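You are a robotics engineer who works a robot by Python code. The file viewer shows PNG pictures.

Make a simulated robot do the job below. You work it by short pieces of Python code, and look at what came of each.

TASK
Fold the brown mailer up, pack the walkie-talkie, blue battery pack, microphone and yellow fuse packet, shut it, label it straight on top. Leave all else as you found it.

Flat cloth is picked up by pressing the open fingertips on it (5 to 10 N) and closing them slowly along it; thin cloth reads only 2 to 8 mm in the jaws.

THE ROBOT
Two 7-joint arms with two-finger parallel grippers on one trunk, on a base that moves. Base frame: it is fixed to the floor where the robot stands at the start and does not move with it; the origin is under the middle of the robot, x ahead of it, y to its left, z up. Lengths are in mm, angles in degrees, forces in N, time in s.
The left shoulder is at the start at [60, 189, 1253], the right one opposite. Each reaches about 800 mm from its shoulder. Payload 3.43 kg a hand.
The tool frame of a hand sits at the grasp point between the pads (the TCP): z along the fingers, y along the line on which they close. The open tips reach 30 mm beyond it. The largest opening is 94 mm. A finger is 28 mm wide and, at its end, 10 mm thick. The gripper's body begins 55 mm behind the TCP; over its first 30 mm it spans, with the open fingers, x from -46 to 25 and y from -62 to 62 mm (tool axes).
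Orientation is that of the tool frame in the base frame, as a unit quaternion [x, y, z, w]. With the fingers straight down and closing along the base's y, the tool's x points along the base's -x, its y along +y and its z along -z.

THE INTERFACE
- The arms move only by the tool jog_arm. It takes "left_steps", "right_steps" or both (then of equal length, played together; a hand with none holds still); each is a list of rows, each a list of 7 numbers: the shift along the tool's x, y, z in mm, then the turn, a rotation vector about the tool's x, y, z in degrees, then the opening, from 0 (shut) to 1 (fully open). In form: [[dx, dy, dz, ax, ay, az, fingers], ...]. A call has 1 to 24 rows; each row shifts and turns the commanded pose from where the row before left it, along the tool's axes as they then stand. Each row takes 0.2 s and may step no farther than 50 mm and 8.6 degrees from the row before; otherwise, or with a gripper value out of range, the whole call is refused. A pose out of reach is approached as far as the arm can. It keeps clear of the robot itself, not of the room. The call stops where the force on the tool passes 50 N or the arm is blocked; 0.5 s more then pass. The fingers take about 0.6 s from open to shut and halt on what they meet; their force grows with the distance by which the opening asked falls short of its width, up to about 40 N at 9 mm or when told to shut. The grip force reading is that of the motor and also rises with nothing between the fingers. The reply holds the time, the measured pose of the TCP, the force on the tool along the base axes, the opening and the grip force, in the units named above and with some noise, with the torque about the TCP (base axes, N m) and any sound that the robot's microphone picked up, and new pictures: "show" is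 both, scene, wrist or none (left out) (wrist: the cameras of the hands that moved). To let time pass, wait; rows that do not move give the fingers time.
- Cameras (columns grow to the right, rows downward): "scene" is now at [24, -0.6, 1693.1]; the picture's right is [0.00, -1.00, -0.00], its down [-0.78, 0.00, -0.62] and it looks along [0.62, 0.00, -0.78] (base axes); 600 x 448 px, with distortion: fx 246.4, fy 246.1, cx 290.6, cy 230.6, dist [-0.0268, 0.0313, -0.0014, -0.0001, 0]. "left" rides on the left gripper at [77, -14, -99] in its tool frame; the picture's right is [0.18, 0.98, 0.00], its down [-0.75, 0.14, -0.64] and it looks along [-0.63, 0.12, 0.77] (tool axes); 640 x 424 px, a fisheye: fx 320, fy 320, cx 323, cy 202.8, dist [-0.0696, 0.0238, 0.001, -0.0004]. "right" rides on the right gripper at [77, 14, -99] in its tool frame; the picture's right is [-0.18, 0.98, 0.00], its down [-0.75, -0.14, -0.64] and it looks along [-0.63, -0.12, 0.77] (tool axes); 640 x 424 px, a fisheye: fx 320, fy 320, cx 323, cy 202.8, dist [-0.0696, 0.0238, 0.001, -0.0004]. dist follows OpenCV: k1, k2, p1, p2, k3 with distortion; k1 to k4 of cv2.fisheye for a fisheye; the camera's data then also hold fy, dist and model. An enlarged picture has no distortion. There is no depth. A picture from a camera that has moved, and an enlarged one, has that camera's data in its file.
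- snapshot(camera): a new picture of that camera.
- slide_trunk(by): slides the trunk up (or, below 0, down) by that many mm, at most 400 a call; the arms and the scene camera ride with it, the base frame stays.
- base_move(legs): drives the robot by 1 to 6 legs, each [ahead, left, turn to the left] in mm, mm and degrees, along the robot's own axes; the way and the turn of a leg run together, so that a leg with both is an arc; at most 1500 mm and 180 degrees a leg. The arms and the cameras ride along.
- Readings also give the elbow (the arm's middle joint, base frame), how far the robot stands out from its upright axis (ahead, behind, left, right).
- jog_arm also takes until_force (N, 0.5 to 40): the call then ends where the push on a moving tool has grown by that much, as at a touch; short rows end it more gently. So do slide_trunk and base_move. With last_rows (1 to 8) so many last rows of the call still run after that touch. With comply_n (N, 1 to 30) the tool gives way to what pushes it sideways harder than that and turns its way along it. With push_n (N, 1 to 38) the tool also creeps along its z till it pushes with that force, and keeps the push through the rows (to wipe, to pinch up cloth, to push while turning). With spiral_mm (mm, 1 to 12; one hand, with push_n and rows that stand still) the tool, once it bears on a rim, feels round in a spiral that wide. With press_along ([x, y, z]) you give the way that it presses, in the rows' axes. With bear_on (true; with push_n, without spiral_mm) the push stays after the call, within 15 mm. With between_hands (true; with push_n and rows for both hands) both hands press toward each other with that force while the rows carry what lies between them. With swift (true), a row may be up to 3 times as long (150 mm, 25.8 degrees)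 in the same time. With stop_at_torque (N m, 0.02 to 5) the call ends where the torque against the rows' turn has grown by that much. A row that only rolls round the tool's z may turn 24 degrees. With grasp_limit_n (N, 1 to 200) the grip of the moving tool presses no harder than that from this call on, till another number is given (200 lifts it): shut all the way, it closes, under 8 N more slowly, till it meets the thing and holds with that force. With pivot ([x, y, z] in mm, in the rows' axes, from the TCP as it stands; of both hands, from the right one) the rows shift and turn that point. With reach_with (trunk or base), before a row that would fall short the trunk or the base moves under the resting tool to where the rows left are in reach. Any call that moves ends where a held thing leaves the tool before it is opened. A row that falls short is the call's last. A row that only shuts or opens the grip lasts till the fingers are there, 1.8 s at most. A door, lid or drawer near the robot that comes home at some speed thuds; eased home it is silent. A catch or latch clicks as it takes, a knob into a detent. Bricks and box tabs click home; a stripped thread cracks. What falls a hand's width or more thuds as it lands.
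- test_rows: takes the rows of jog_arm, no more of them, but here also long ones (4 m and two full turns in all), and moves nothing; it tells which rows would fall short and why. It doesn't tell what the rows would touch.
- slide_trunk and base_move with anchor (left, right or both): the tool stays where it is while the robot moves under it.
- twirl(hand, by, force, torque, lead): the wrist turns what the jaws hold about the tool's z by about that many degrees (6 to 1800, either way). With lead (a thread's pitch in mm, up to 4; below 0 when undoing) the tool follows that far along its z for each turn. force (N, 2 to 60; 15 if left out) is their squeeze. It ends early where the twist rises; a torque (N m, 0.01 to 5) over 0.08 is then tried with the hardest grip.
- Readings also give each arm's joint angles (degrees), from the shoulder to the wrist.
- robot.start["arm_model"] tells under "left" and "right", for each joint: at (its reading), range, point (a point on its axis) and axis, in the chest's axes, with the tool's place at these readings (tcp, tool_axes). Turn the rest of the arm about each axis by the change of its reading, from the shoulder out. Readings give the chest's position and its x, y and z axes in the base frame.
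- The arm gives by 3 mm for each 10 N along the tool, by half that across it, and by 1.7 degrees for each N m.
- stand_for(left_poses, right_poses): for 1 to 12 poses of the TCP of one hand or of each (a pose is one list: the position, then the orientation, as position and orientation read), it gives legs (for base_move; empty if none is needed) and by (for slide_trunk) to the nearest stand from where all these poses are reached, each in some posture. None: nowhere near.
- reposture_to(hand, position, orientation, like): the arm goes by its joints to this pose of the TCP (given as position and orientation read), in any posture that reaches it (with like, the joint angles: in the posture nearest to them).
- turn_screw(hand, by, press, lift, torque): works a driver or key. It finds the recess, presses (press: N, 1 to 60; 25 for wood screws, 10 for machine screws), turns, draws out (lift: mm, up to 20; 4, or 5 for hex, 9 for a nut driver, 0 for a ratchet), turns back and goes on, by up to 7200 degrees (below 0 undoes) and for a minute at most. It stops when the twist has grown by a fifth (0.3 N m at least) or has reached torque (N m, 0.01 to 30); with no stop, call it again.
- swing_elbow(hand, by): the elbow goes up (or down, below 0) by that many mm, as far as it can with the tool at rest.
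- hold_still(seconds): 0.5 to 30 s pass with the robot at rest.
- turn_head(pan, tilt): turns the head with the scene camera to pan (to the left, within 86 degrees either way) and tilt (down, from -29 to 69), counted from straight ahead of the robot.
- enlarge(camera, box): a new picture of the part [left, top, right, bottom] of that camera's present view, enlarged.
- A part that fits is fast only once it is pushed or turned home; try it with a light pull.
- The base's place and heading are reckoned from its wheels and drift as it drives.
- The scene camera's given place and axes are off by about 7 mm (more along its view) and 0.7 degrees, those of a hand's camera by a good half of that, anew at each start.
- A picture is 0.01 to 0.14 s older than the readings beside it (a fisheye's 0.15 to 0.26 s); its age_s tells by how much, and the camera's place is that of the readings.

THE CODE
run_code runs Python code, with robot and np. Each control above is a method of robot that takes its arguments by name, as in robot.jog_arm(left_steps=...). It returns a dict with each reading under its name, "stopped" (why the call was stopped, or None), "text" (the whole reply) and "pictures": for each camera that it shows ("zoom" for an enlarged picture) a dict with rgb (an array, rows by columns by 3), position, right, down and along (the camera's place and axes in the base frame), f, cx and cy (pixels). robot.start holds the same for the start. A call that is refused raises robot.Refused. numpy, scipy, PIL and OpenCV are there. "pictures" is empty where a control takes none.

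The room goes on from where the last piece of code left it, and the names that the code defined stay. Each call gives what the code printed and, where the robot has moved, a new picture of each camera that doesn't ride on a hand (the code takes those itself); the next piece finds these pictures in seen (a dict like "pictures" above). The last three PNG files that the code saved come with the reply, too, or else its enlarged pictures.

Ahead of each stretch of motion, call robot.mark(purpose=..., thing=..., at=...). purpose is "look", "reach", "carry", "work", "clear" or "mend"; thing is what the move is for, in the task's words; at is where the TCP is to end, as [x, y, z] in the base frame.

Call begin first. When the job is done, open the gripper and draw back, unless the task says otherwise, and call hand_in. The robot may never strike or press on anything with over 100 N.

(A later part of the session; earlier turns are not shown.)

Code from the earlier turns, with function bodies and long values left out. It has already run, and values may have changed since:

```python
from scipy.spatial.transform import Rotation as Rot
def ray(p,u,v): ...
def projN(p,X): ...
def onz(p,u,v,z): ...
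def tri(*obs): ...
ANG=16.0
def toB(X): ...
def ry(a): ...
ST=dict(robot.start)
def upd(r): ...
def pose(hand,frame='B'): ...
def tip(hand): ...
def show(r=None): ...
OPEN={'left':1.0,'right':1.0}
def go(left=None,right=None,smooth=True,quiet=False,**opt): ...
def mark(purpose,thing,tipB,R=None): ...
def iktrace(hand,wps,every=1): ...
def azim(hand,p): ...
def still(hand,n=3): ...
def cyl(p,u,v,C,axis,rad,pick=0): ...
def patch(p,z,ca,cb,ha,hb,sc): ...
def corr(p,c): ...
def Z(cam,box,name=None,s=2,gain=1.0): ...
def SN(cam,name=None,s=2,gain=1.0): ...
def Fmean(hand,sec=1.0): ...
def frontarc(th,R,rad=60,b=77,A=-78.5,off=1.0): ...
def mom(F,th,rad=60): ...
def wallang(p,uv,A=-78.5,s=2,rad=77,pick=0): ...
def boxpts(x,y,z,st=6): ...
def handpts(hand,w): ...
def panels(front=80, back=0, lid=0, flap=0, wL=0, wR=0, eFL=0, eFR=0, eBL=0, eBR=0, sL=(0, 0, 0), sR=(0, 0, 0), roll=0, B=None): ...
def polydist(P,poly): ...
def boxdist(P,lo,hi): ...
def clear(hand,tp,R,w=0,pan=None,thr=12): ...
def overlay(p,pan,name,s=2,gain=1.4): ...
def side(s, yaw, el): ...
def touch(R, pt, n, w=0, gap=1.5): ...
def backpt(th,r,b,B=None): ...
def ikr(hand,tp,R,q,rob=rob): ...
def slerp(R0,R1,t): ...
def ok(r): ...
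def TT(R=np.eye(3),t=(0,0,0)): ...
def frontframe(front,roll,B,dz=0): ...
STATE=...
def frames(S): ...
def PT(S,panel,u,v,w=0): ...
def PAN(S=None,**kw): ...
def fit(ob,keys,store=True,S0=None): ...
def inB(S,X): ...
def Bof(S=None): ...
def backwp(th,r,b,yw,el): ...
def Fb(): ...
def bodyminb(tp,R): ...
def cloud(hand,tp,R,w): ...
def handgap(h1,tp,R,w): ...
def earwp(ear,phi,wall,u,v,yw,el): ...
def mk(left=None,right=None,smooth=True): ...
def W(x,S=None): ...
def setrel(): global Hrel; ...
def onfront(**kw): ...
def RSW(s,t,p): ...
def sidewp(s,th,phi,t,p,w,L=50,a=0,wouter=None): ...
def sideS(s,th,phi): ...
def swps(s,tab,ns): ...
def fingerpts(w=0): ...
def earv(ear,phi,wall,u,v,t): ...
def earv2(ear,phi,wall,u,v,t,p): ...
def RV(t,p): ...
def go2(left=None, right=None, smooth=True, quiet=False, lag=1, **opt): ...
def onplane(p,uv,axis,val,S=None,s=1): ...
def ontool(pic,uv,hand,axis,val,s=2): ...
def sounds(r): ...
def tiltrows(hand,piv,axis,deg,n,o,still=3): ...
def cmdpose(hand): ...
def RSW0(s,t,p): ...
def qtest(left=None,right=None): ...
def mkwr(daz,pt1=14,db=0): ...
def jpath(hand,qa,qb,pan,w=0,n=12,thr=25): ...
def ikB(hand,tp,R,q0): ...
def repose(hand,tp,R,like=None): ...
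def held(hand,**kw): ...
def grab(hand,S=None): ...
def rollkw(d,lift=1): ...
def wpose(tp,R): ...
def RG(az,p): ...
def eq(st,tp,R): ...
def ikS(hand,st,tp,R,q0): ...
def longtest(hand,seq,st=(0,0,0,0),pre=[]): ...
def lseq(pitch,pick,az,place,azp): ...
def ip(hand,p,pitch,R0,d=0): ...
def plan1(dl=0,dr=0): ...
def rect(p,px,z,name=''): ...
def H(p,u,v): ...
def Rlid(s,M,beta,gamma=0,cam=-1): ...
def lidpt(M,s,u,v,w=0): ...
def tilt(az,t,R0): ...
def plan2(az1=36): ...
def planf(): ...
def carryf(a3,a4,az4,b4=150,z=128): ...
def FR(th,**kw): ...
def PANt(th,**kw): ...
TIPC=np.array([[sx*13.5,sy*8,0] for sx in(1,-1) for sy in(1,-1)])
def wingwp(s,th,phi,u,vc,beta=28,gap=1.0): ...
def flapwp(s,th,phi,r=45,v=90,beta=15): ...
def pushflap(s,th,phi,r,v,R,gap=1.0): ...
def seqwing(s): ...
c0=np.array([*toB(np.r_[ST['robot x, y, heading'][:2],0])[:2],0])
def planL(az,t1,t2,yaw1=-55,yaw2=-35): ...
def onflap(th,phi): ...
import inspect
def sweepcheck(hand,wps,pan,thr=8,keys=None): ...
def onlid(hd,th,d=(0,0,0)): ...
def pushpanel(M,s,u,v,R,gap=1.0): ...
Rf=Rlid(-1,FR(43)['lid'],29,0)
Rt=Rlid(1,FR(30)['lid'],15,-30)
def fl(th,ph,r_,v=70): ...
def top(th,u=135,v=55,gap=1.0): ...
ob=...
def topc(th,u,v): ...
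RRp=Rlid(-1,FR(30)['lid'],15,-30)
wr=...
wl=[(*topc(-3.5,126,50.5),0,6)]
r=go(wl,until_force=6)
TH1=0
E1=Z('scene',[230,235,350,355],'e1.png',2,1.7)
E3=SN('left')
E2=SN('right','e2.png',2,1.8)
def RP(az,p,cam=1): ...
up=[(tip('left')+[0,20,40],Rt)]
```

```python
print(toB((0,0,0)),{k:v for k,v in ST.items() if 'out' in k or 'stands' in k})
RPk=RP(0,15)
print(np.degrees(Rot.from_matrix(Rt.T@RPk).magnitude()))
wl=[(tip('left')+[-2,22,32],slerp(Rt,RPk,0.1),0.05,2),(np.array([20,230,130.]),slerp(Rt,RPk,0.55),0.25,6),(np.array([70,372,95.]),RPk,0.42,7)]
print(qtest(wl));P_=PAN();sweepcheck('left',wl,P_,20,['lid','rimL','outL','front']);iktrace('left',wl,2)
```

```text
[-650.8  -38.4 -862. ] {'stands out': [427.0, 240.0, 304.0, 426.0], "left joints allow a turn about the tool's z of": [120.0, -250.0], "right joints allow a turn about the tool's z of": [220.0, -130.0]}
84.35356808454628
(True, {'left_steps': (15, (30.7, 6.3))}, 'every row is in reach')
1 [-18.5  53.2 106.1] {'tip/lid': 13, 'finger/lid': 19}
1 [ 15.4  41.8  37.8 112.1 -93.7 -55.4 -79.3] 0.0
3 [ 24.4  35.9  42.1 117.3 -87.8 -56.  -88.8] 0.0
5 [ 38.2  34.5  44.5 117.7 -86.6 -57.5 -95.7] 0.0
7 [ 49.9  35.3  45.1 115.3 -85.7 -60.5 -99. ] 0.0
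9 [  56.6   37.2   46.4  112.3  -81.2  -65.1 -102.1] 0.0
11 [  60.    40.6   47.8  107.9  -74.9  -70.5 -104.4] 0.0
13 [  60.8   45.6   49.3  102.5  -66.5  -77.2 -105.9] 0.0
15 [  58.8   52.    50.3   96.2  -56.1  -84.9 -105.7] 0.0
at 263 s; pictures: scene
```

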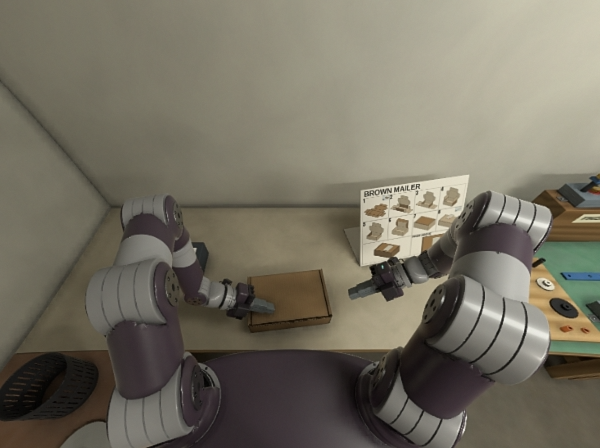

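```python
G1=Z('scene',[0,300,180,448],'g1.png',2,1.6)
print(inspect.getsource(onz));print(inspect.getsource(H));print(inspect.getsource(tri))
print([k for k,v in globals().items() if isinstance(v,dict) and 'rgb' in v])
```

```text
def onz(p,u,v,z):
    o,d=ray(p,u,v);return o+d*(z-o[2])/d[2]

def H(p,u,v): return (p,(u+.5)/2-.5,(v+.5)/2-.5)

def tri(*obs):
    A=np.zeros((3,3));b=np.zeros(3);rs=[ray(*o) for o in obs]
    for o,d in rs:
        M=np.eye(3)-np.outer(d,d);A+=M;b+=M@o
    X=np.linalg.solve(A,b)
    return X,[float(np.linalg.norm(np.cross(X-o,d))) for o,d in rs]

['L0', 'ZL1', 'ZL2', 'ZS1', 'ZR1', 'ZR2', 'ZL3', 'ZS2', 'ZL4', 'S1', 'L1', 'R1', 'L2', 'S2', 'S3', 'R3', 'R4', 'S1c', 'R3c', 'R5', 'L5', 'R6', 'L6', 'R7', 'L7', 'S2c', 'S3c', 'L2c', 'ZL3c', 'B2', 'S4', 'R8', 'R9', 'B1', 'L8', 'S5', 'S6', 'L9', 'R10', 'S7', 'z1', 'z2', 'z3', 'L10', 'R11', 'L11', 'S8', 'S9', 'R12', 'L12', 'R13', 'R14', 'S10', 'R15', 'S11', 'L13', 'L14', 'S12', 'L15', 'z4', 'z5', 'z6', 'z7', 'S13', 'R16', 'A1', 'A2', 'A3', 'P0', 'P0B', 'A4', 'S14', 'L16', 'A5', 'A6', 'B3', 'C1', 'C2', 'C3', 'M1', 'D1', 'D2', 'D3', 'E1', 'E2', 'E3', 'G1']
at 263 s; pictures: g1.png
```

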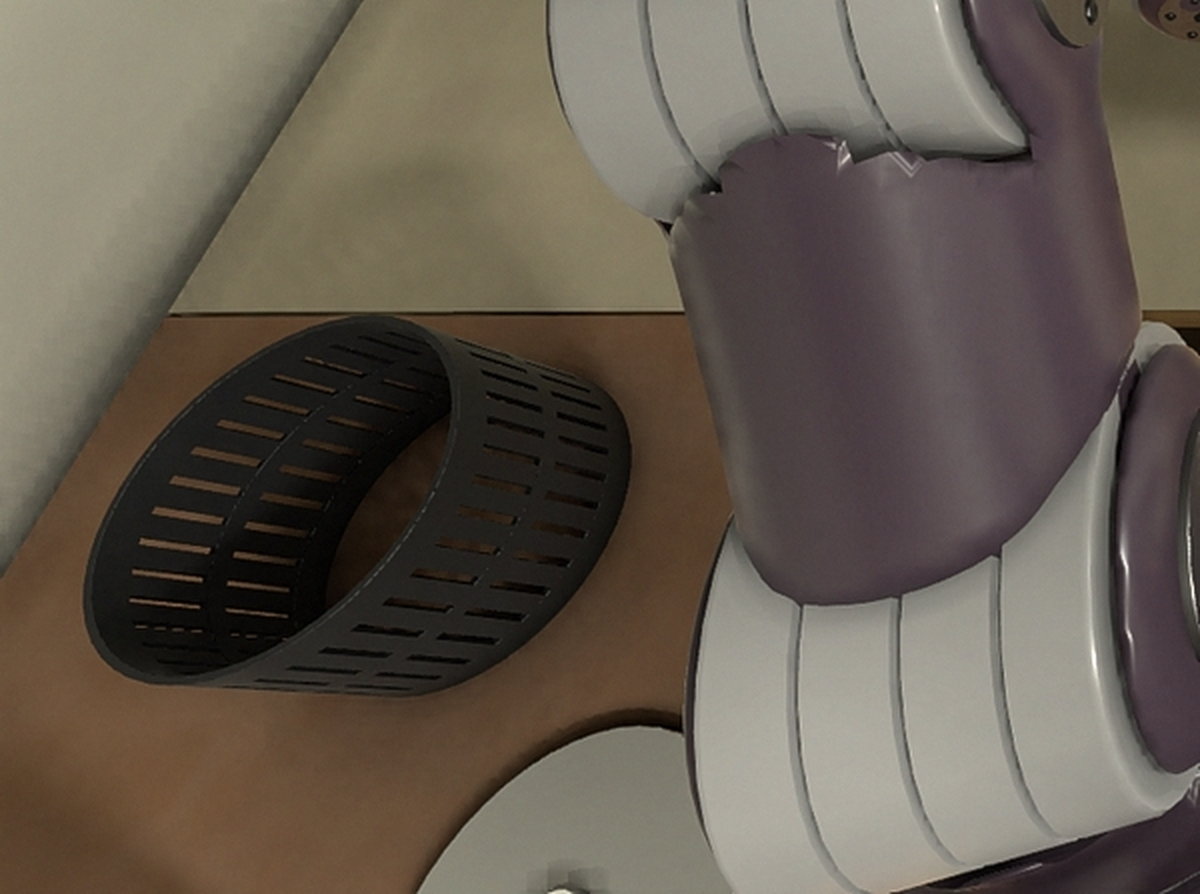

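```python
for px in [(631,450),(570,365),(400,695),(640,727)]: print(px,onz(*H(G1,*px),0))
for z in (100,130,160): print(z,onz(*H(G1,455,400),z),onz(*H(G1,380,316),z))
t,Q=wl[-1][:2];print('wrist',t-235*Q[:,2],'cam',t-160*Q[:,2]+108*Q[:,0])
```

```text
(631, 450) [-171.9  555.     0. ]
(570, 365) [-133.7  604.     0. ]
(400, 695) [-267.8  612.9    0. ]
(640, 727) [-280.4  499.4    0. ]
100 [-167.6  573.8  100. ] [-133.   626.7  100. ]
130 [-173.2  549.8  130. ] [-140.   600.6  130. ]
160 [-178.7  525.9  160. ] [-147.   574.5  160. ]
wrist [-157.   372.   155.8] cam [-84.5 480.  136.4]
at 263 s; pictures: none, as the robot has not moved
```

```python
mark('reach','label',wl[-1][0],RPk)
r=go2(wl);sounds(r)
K1=SN('left','k1.png',2,1.0)
K2=Z('scene',[150,225,230,300],'k2.png',2,1.2)
E1=Z('scene',[230,235,350,355],'e1.png',2,1.7)
```

```text
left joints allow a turn about the tool's z of : [70.0, -280.0]
left tip [ 69.9 370.7  97.2] z [0.97, -0.0, -0.25] F [ 0.  -0.3 -0.6] T [-0.01, 0.01, -0.02] w 41.9 0.0 q [59.0, 50.0, 53.0, 95.0, -56.0, -85.0, -106.0]
right tip [  -9.6 -178.7  171.4] z [-0.11, 0.83, -0.55] F [ 1.2 -0.3  0.5] T [-0.01, -0.02, -0.02] w 0.1 31.8 q [32.0, 25.0, 47.0, 92.0, -136.0, -67.0, -51.0]
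t 267.0
at 267 s; pictures: scene, k1.png, k2.png, e1.png
```

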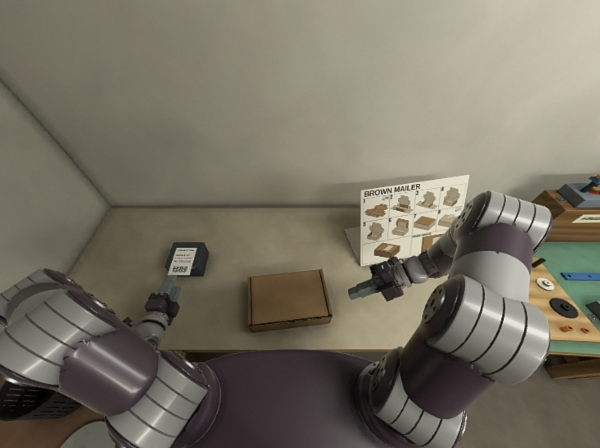

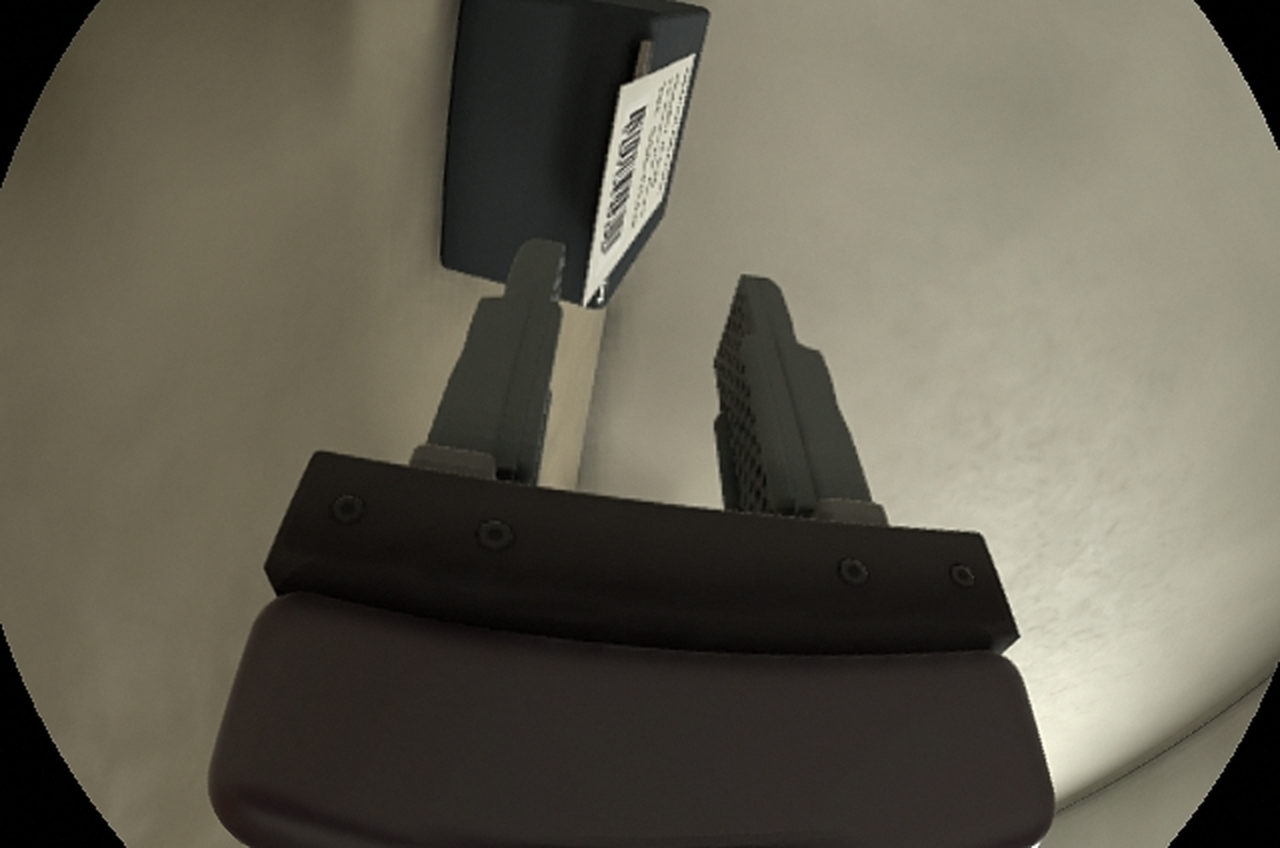

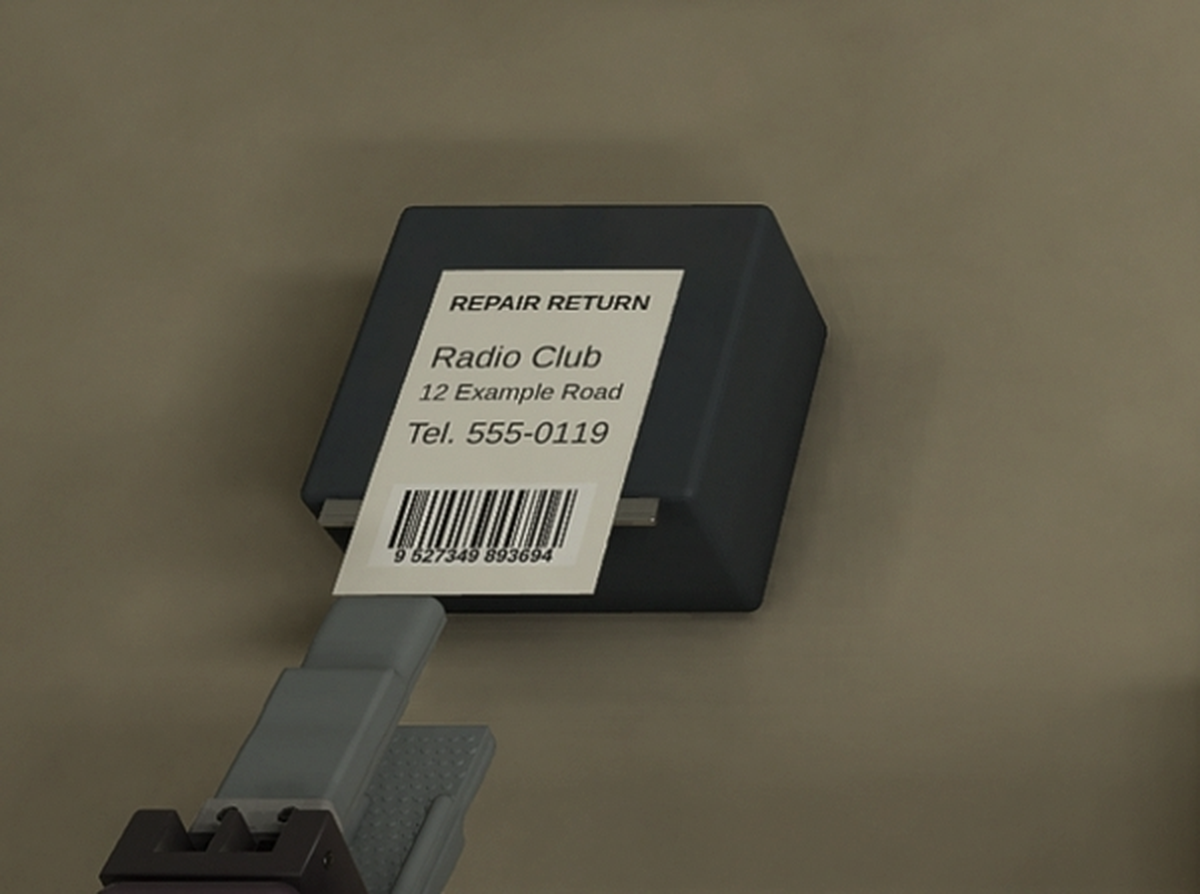

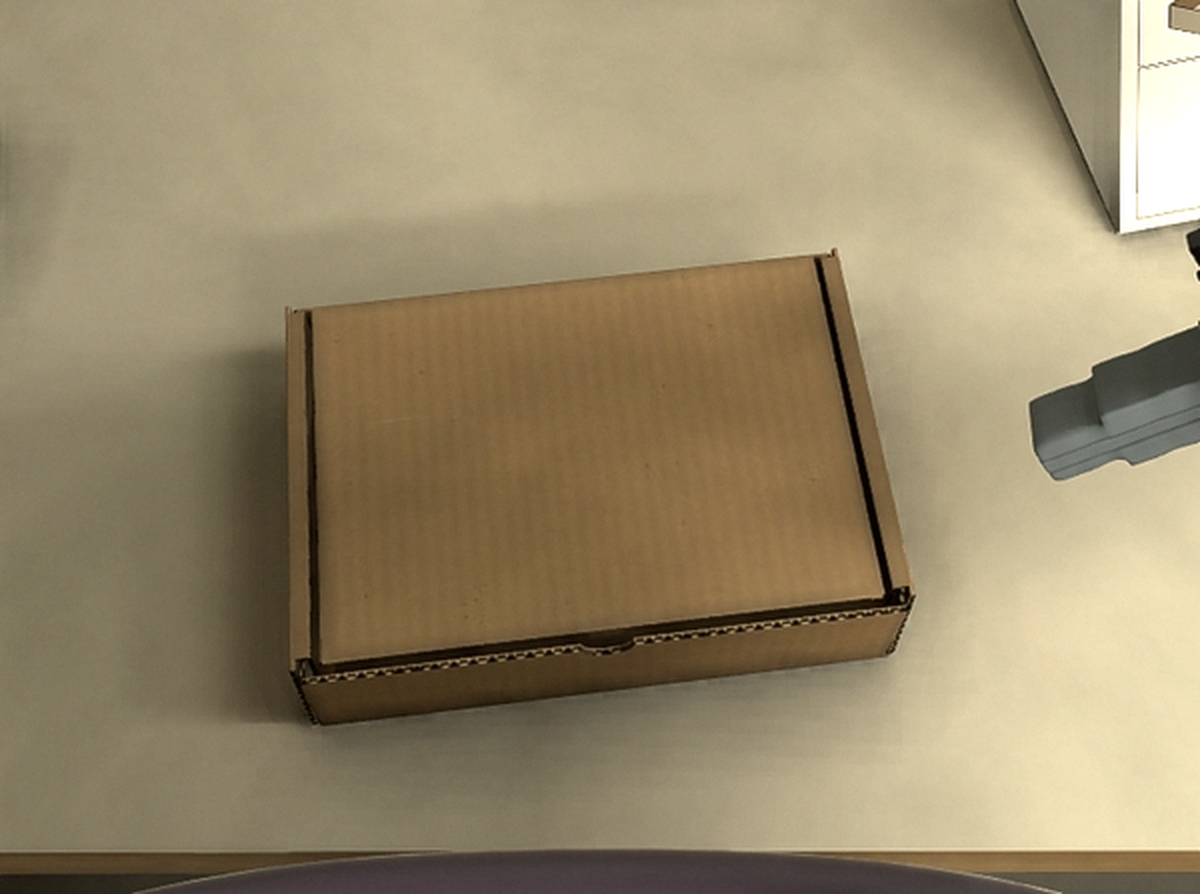

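```python
K3=Z('left',[230,0,400,170],'k3.png',2,1.5)
LB={}
for n,p1,p2 in [('nearL',(584,305),(333,594)),('nearR',(622,85),(594,593)),('farR',(696,53),(685,269)),('farL',(661,203),(442,270)),('barR',(641,41),(656,518))]:
    X,e=tri(H(K1,*p1),H(K2,*p2));LB[n]=X;print(n,X,np.round(e,1))
p,R=pose('left');w=ST['left_gripper_width']
for sx in(14,-14):
  for sy in(1,-1):
    X=p+R@[sx,sy*w/2,30];print(sx,sy,X,projN(K2,X[None])[0]*2+0.5,projN(K1,X[None])[0]*2+0.5)
```

```text
nearL [ 79.4 379.6  96.5] [22.5 22.5]
nearR [144.9 380.8  44.8] [29.6 29.6]
farR [259.2 380.4  50.5] [30.9 30.9]
farL [187.1 372.   96.9] [27.7 27.7]
barR [179.3 383.7  35.6] [40. 40.]
14 1 [ 75.3 384.5 117.5] [334.2 634.2] [743.  268.2]
14 -1 [ 64.7 384.8  77. ] [378.  737.3] [567.6 238.9]
-14 1 [ 75.2 356.5 117.3] [437.9 634.1] [714.5 360.2]
-14 -1 [ 64.5 356.8  76.8] [478.4 737.2] [554.4 336.3]
at 267 s; pictures: k3.png
```

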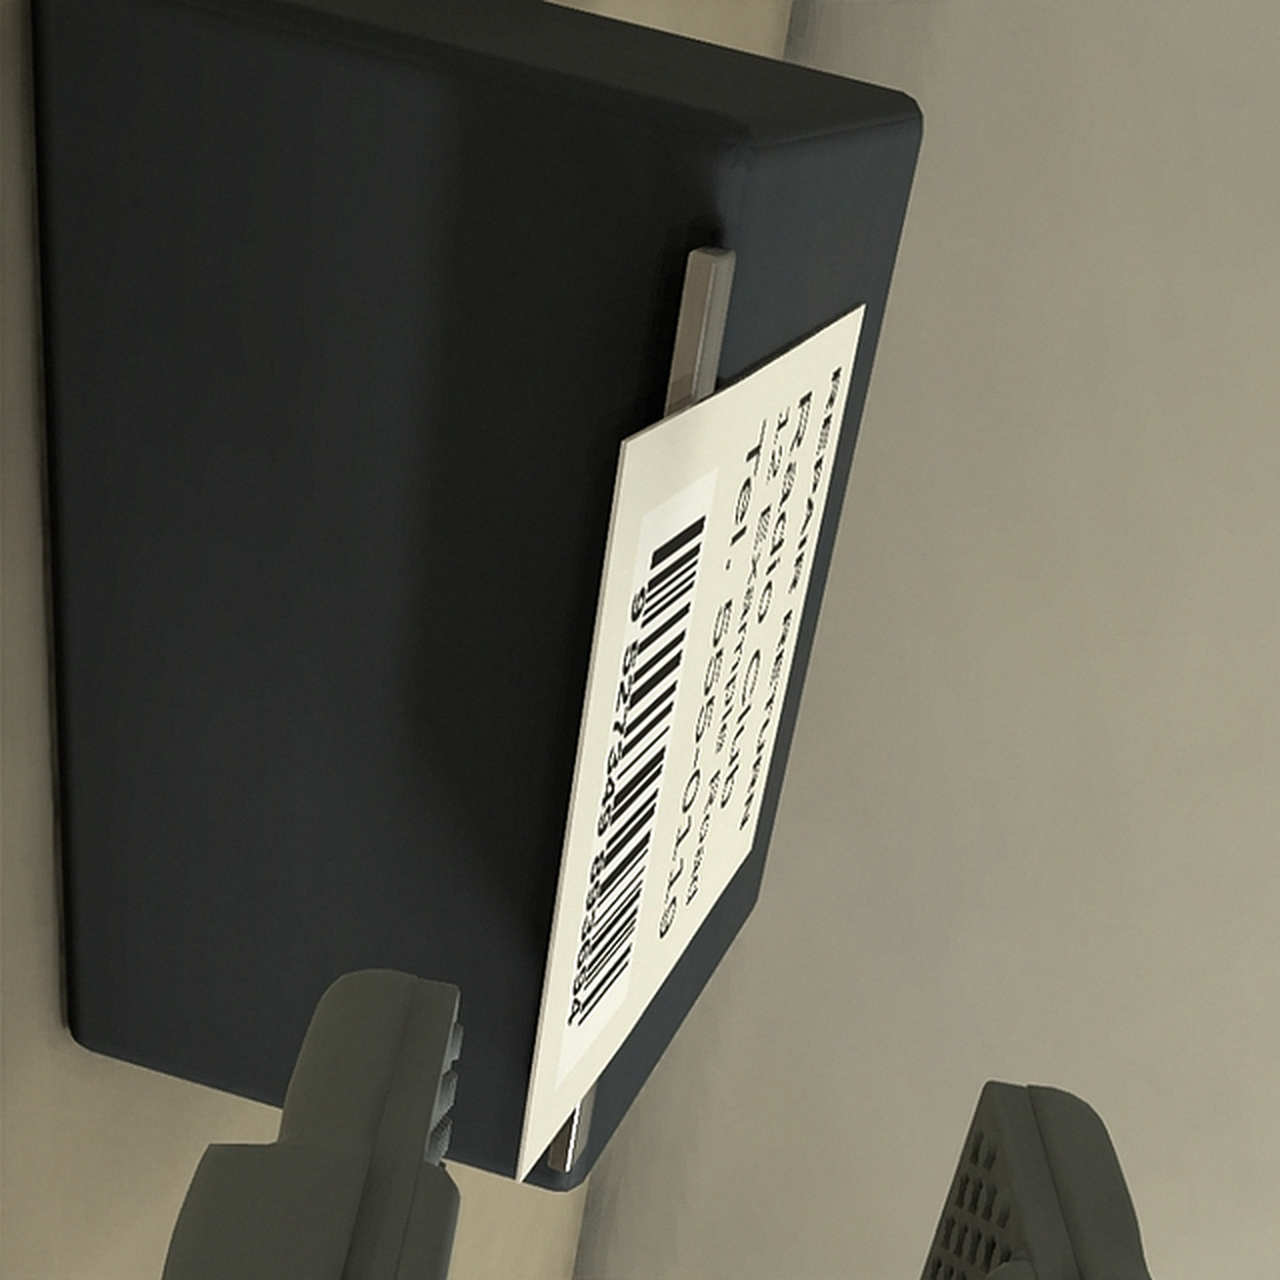

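```python
for n,p1,p2 in [('nearL',(624,441),(333,594)),('nearR',(521,1182),(594,593)),('farL',(865,304),(442,270)),('farR',(752,850),(685,269)),('barR',(570,1168),(656,518)),('barL',(712,250),(318,520))]:
    X,e=tri(H(K3,*p1),H(K2,*p2));LB[n]=X;print(n,X,np.round(e,1))
print(np.linalg.norm(LB['nearL']-LB['nearR']),np.linalg.norm(LB['farL']-LB['farR']),np.linalg.norm(LB['nearL']-LB['farL']),np.linalg.norm(LB['nearR']-LB['farR']))
# hand camera alone: rectangle of known width
from scipy.optimize import least_squares
def fitrect(obs,x0,dims=None):
    def corners(x):
        Rr=Rot.from_rotvec(np.radians(x[3:6])).as_matrix();l,w_=dims if dims else x[6:8]
        return {k:x[:3]+Rr@[su*l/2,sv*w_/2,0] for k,(su,sv) in dict(nearL=(-1,1),nearR=(-1,-1),farL=(1,1),farR=(1,-1)).items()}
    rs=[(ray(*H(p_,*px)),k,wt) for p_,px,k,wt in obs]
    s=least_squares(lambda x:np.concatenate([wt*np.cross(corners(x)[k]-o,d) for (o,d),k,wt in rs]),np.array(x0,float))
    print(np.round(s.x,1),np.round(np.linalg.norm(s.fun.reshape(-1,3),axis=1),1));return s.x,corners(s.x)
obs=[(K3,(624,441),'nearL',1),(K3,(521,1182),'nearR',1),(K3,(865,304),'farL',1),(K3,(752,850),'farR',1),(K2,(333,594),'nearL',.5),(K2,(594,593),'nearR',.5),(K2,(442,270),'farL',.5),(K2,(685,269),'farR',.5)]
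x,cn=fitrect(obs,[170,374,76,0,0,0,114,75]);print(cn)
```

```text
nearL [112.3 413.3  71.8] [0.6 0.6]
nearR [111.6 337.3  72. ] [0.7 0.7]
farL [225.7 412.2  73.2] [1.3 1.3]
farR [225.2 335.9  73.1] [1.2 1.2]
barR [136.5 325.1  71.7] [0.8 0.8]
barL [137.3 425.3  71.3] [0.8 0.8]
75.97499646020978 76.27409608874085 113.41672685489014 113.67238207092483
[168.5 374.3  72.2  -0.1  -0.6  -0.7 113.4  76. ] [0.3 0.2 0.5 0.5 0.5 0.6 1.  0.9]
{'nearL': array([112.3, 413. ,  71.6]), 'nearR': array([111.3, 337. ,  71.7]), 'farL': array([225.7, 411.6,  72.7]), 'farR': array([224.8, 335.5,  72.8])}
at 267 s; pictures: none, as the robot has not moved
```

```python
RPk=RP(-0.7,1.5);ne=(cn['nearL']+cn['nearR'])/2;print(ne)
g=ne+RPk[:,2]*14+[0,0,1.0]
wl=[(g-RPk[:,2]*26+[0,0,1],slerp(pose('left')[1],RPk,0.85),0.3,4),(g,RPk,0.2,3)]
print(g,qtest(wl));print(clear('left',g,RPk,19,None,25));iktrace('left',wl,3)
assert qtest(wl)[0]
mark('reach','label',g,RPk)
r=go2(wl,until_force=5);sounds(r)
K1=SN('left','k1.png',2,1.0)
K3=Z('left',[240,40,400,200],'k3.png',2,1.5)
K2=Z('scene',[150,225,230,300],'k2.png',2,1.2)
```

```text
[111.8 375.   71.6]
[125.8 374.8  72.3] (True, {'left_steps': (7, (12.0, 2.8))}, 'every row is in reach')
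{'tip/disp': 4, 'finger/disp': 9, 'body/table': 16, 'wrist/table': 21}
1 [  57.7   54.7   52.3   90.3  -56.3  -87.4 -105. ] 0.0
4 [  54.5   65.8   50.    79.   -55.4  -94.9 -102.2] 0.0
7 [ 49.8  68.6  47.9  75.4 -50.9 -96.  -99.2] 0.0
left joints allow a turn about the tool's z of : [80.0, -270.0]
left tip [126.9 375.4  72.7] z [1.0, -0.01, -0.03] F [-0.2  0.3  0.2] T [0.04, -0.01, 0.02] w 18.9 0.1 q [50.0, 68.0, 49.0, 76.0, -52.0, -96.0, -99.0]
right tip [  -9.6 -178.7  171.4] z [-0.11, 0.83, -0.55] F [1.2 0.5 0.2] T [0.01, 0.01, -0.03] w 0.1 31.0 q [32.0, 25.0, 47.0, 92.0, -136.0, -67.0, -51.0]
t 270.7
at 271 s; pictures: scene, k1.png, k3.png, k2.png
```

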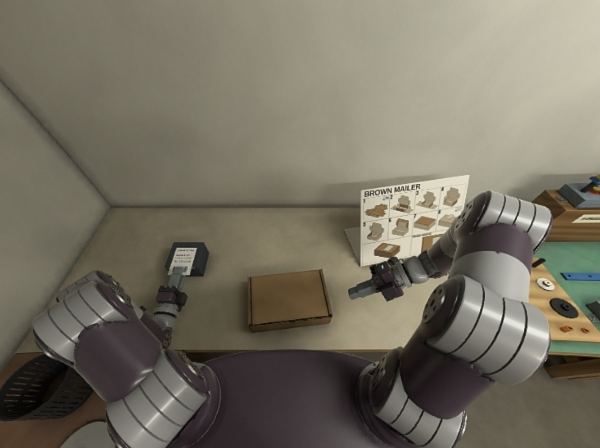

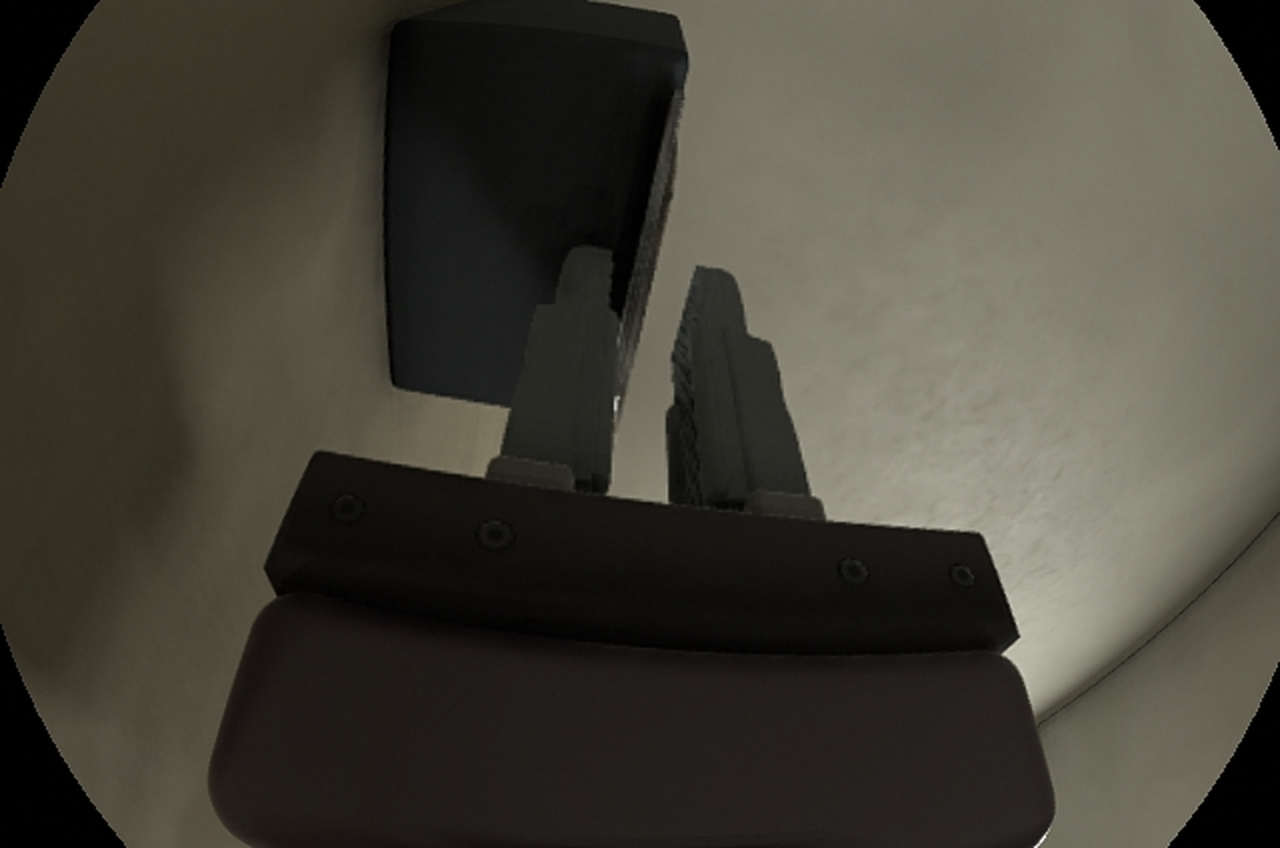

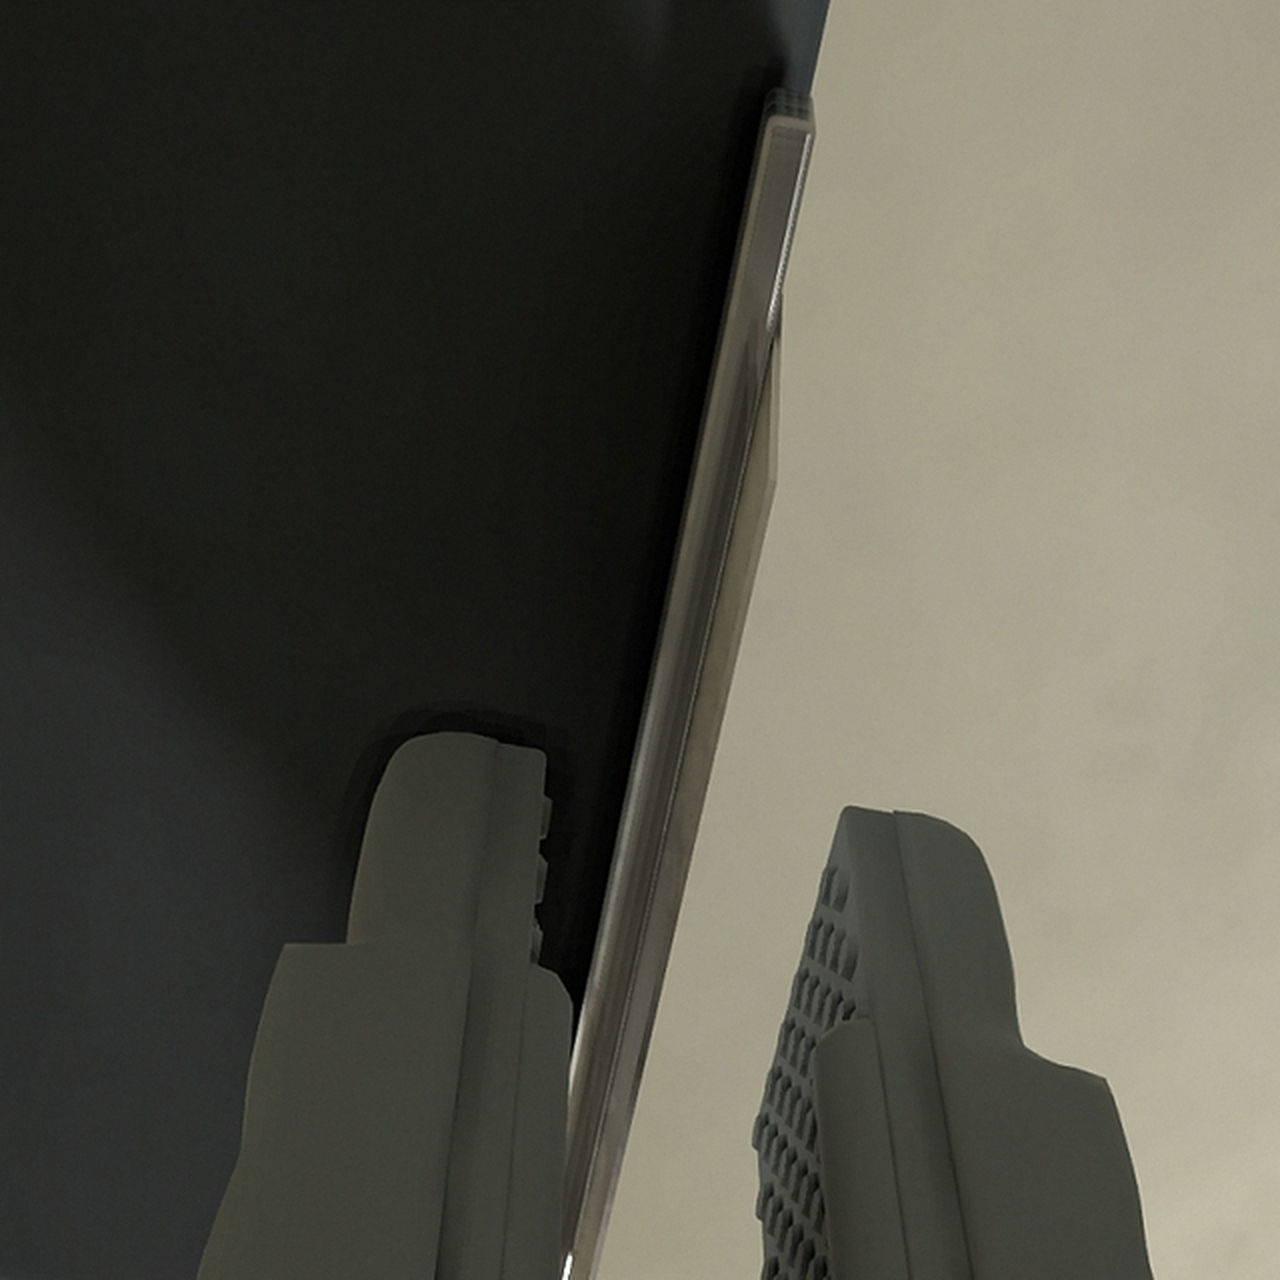

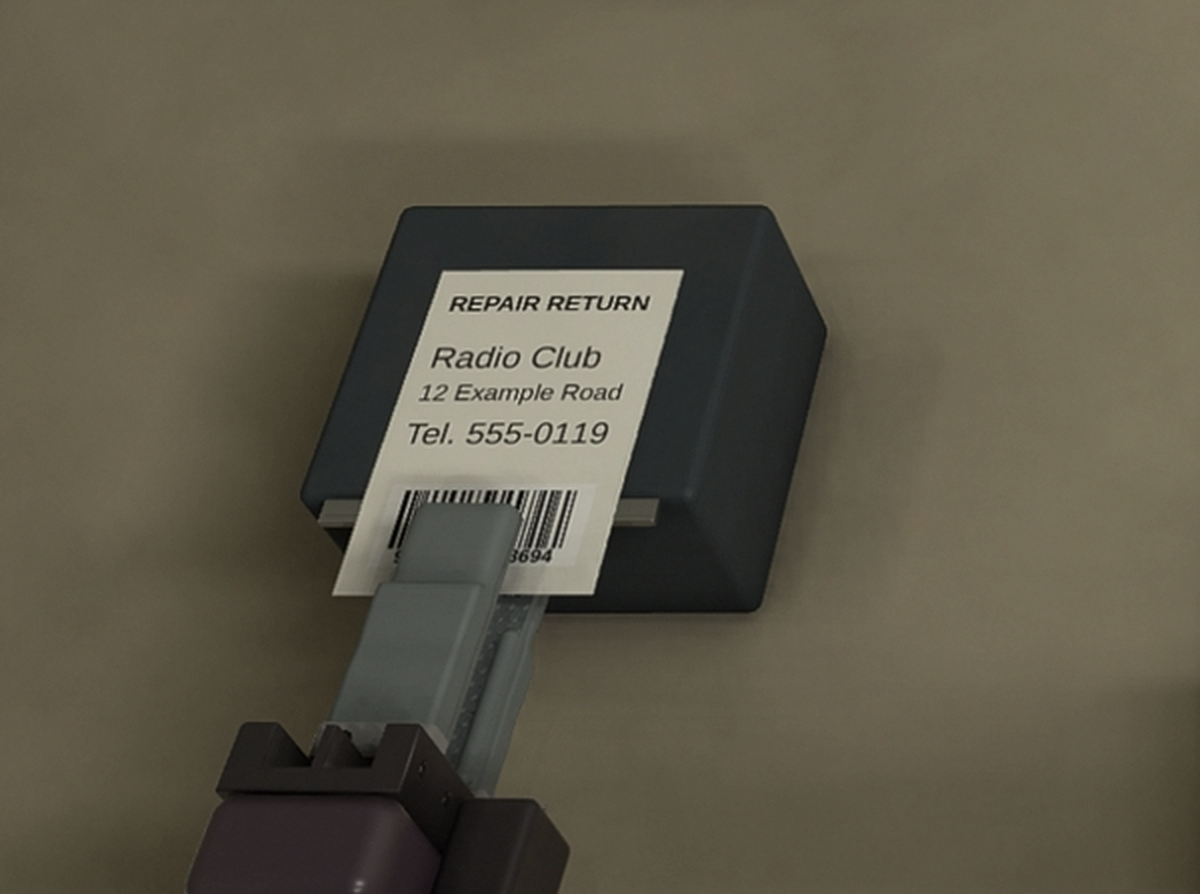

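```python
print(ontool(K3,(774,485),'left',0,38),ontool(K3,(640,1090),'left',2,15),ontool(K3,(546,750),'left',0,14),ontool(K3,(846,806),'left',0,14))
yc=ontool(K3,(774,485),'left',0,38)[1]-(ontool(K3,(546,750),'left',0,14)[1]+ontool(K3,(846,806),'left',0,14)[1])/2;print('label off the middle',yc)
assert abs(yc)<2
mark('reach','label',tip('left'),RPk)
r=upd(robot.jog_arm(left_steps=[[0,0,0,0,0,0,0.1],[0,0,0,0,0,0,0.0],[0,0,0,0,0,0,0.0]],grasp_limit_n=20));OPEN['left']=0;show(r);sounds(r)
K3=Z('left',[240,40,400,200],'k3.png',2,1.5)
K2=Z('scene',[150,225,230,300],'k2.png',2,1.2)
```

```text
[38.  -0.8 16.5] [-1.8 -1.1 15. ] [ 14.  -10.2  28.7] [14.   9.7 28. ]
label off the middle -0.55
left_mean force : [0.22, -0.13, 0.41]
right_mean force : [0.04, -0.12, 0.05]
left joints allow a turn about the tool's z of : [80.0, -270.0]
left tip [126.7 375.2  72.8] z [1.0, -0.02, -0.02] F [-0.9 -1.   1.4] T [0.0, -0.1, -0.02] w 0.3 33.1 q [50.0, 68.0, 49.0, 75.0, -52.0, -96.0, -99.0]
right tip [  -9.9 -178.9  171.4] z [-0.11, 0.83, -0.55] F [-0.5  1.2 -0.1] T [-0.03, 0.02, 0.02] w 0.1 31.0 q [32.0, 25.0, 47.0, 92.0, -136.0, -67.0, -51.0]
t 272.1
at 272 s; pictures: scene, k3.png, k2.png
```

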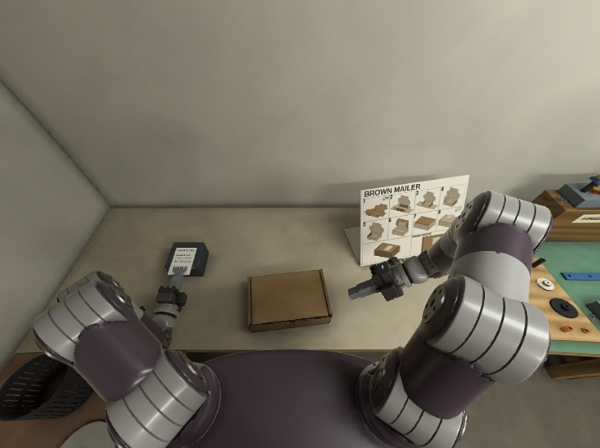

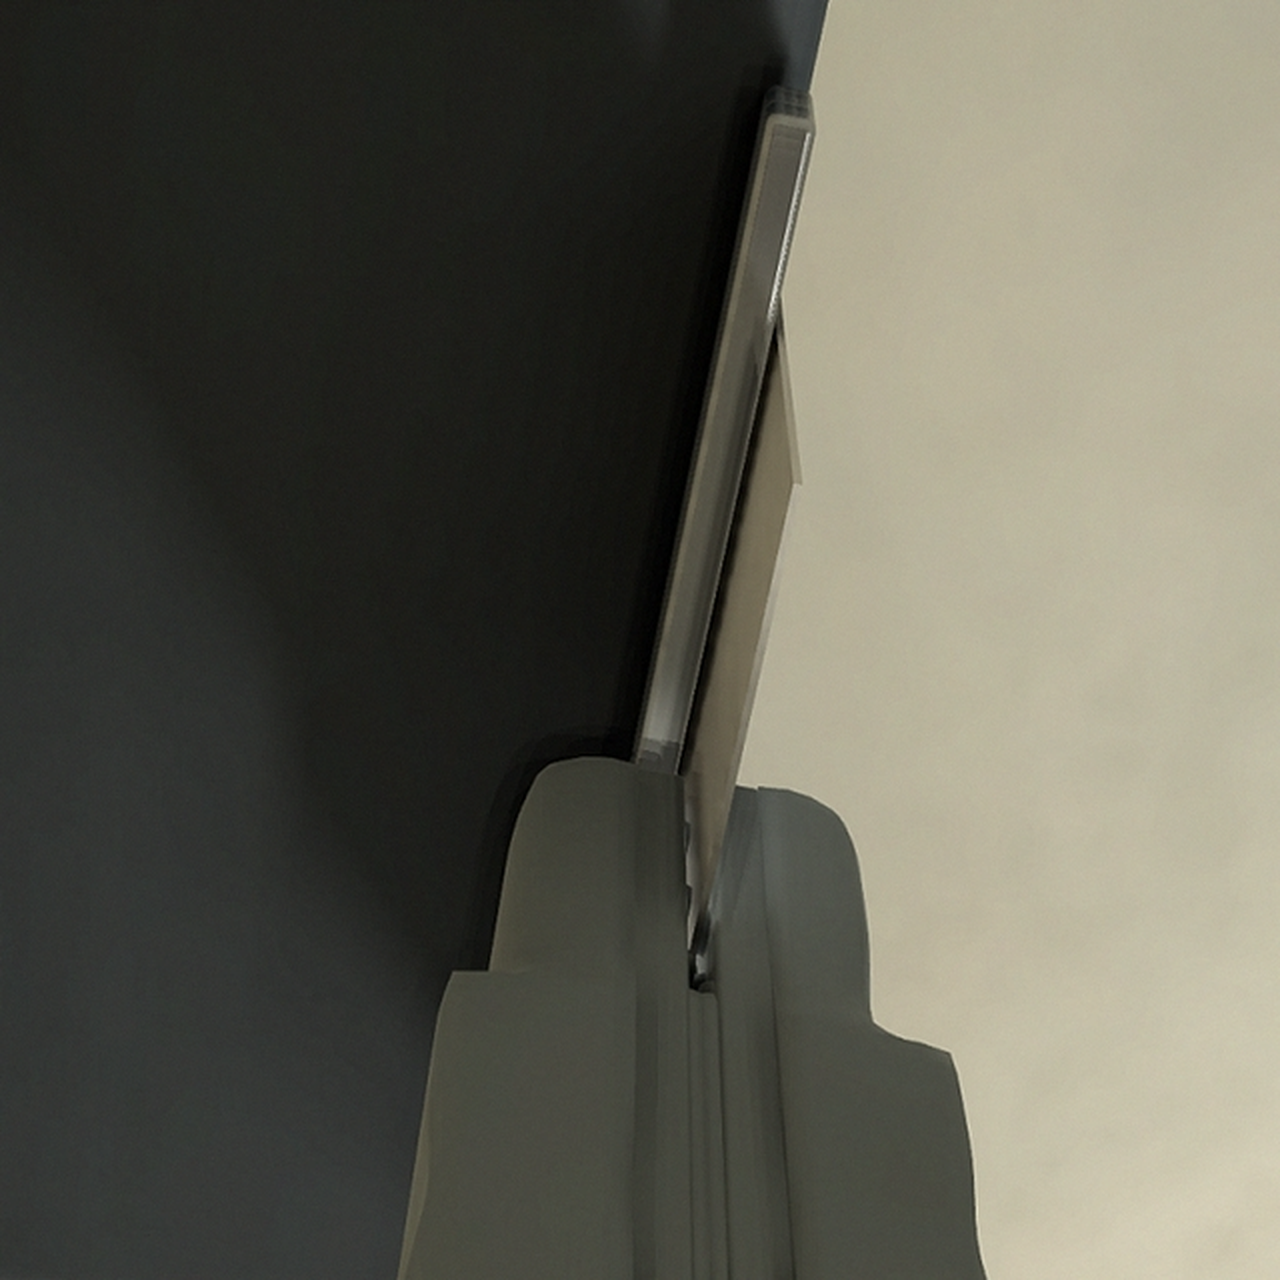

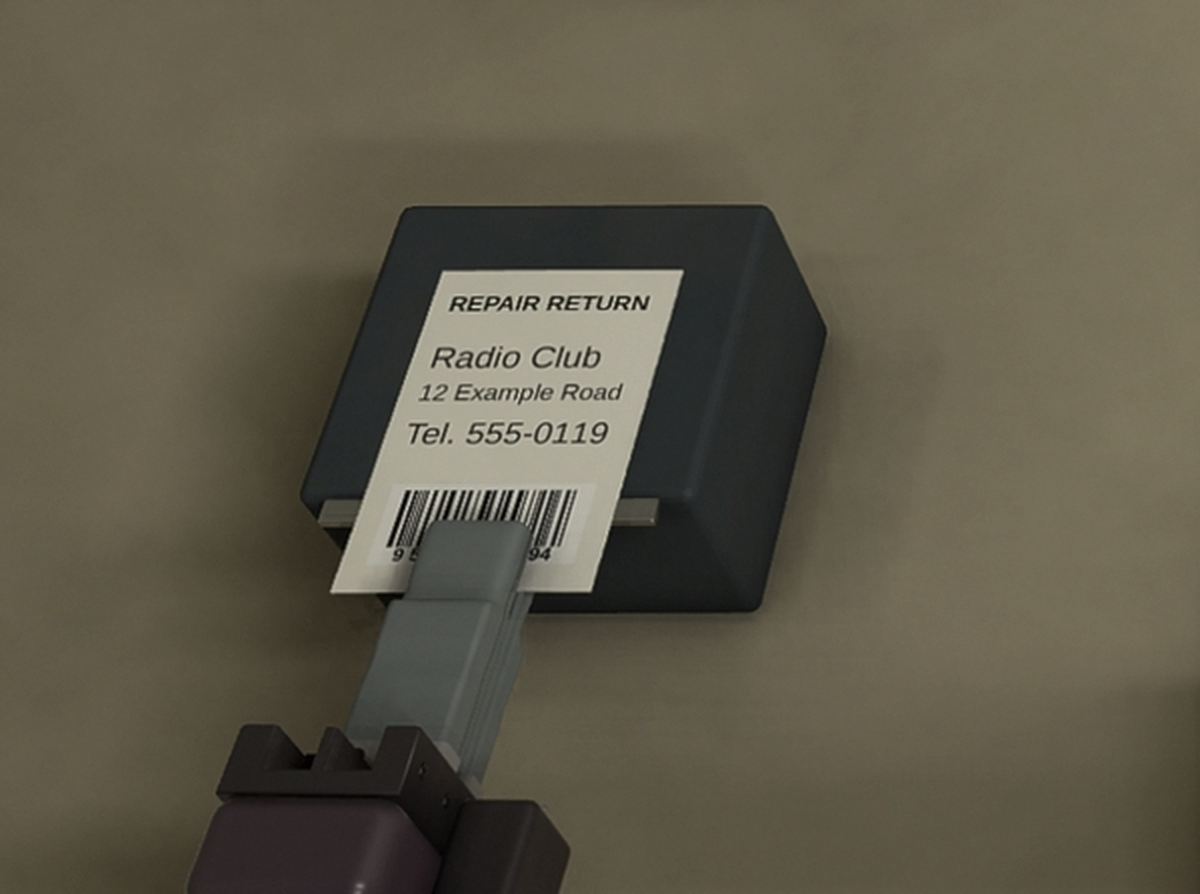

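```python
R9=RP(-0.7,9);t0=tip('left')
wl=[(t0+[0.5,0,14],R9,0,3),(t0+[-14,0,42],R9,0,4)]
print(qtest(wl))
mark('carry','label',wl[-1][0],R9)
r=go(wl,until_force=6);sounds(r)
K1=SN('left','k1.png',2,1.3)
K3=Z('left',[240,40,400,200],'k3.png',2,1.5)
K2=Z('scene',[140,220,230,300],'k2.png',2,1.2)
```

```text
(True, {'left_steps': (7, (9.7, 2.6))}, 'every row is in reach')
left joints allow a turn about the tool's z of : [80.0, -280.0]
left tip [113.6 375.6 115.8] z [0.99, -0.01, -0.16] F [-0.4  0.  -0.2] T [0.0, -0.02, -0.01] w 0.3 33.0 q [52.0, 51.0, 51.0, 90.0, -52.0, -89.0, -100.0]
right tip [  -9.8 -178.8  171.4] z [-0.11, 0.83, -0.55] F [-0.6 -0.2 -0.6] T [-0.01, 0.01, 0.0] w 0.1 31.3 q [32.0, 25.0, 47.0, 92.0, -136.0, -67.0, -51.0]
t 274.6
at 275 s; pictures: scene, k1.png, k3.png, k2.png
```

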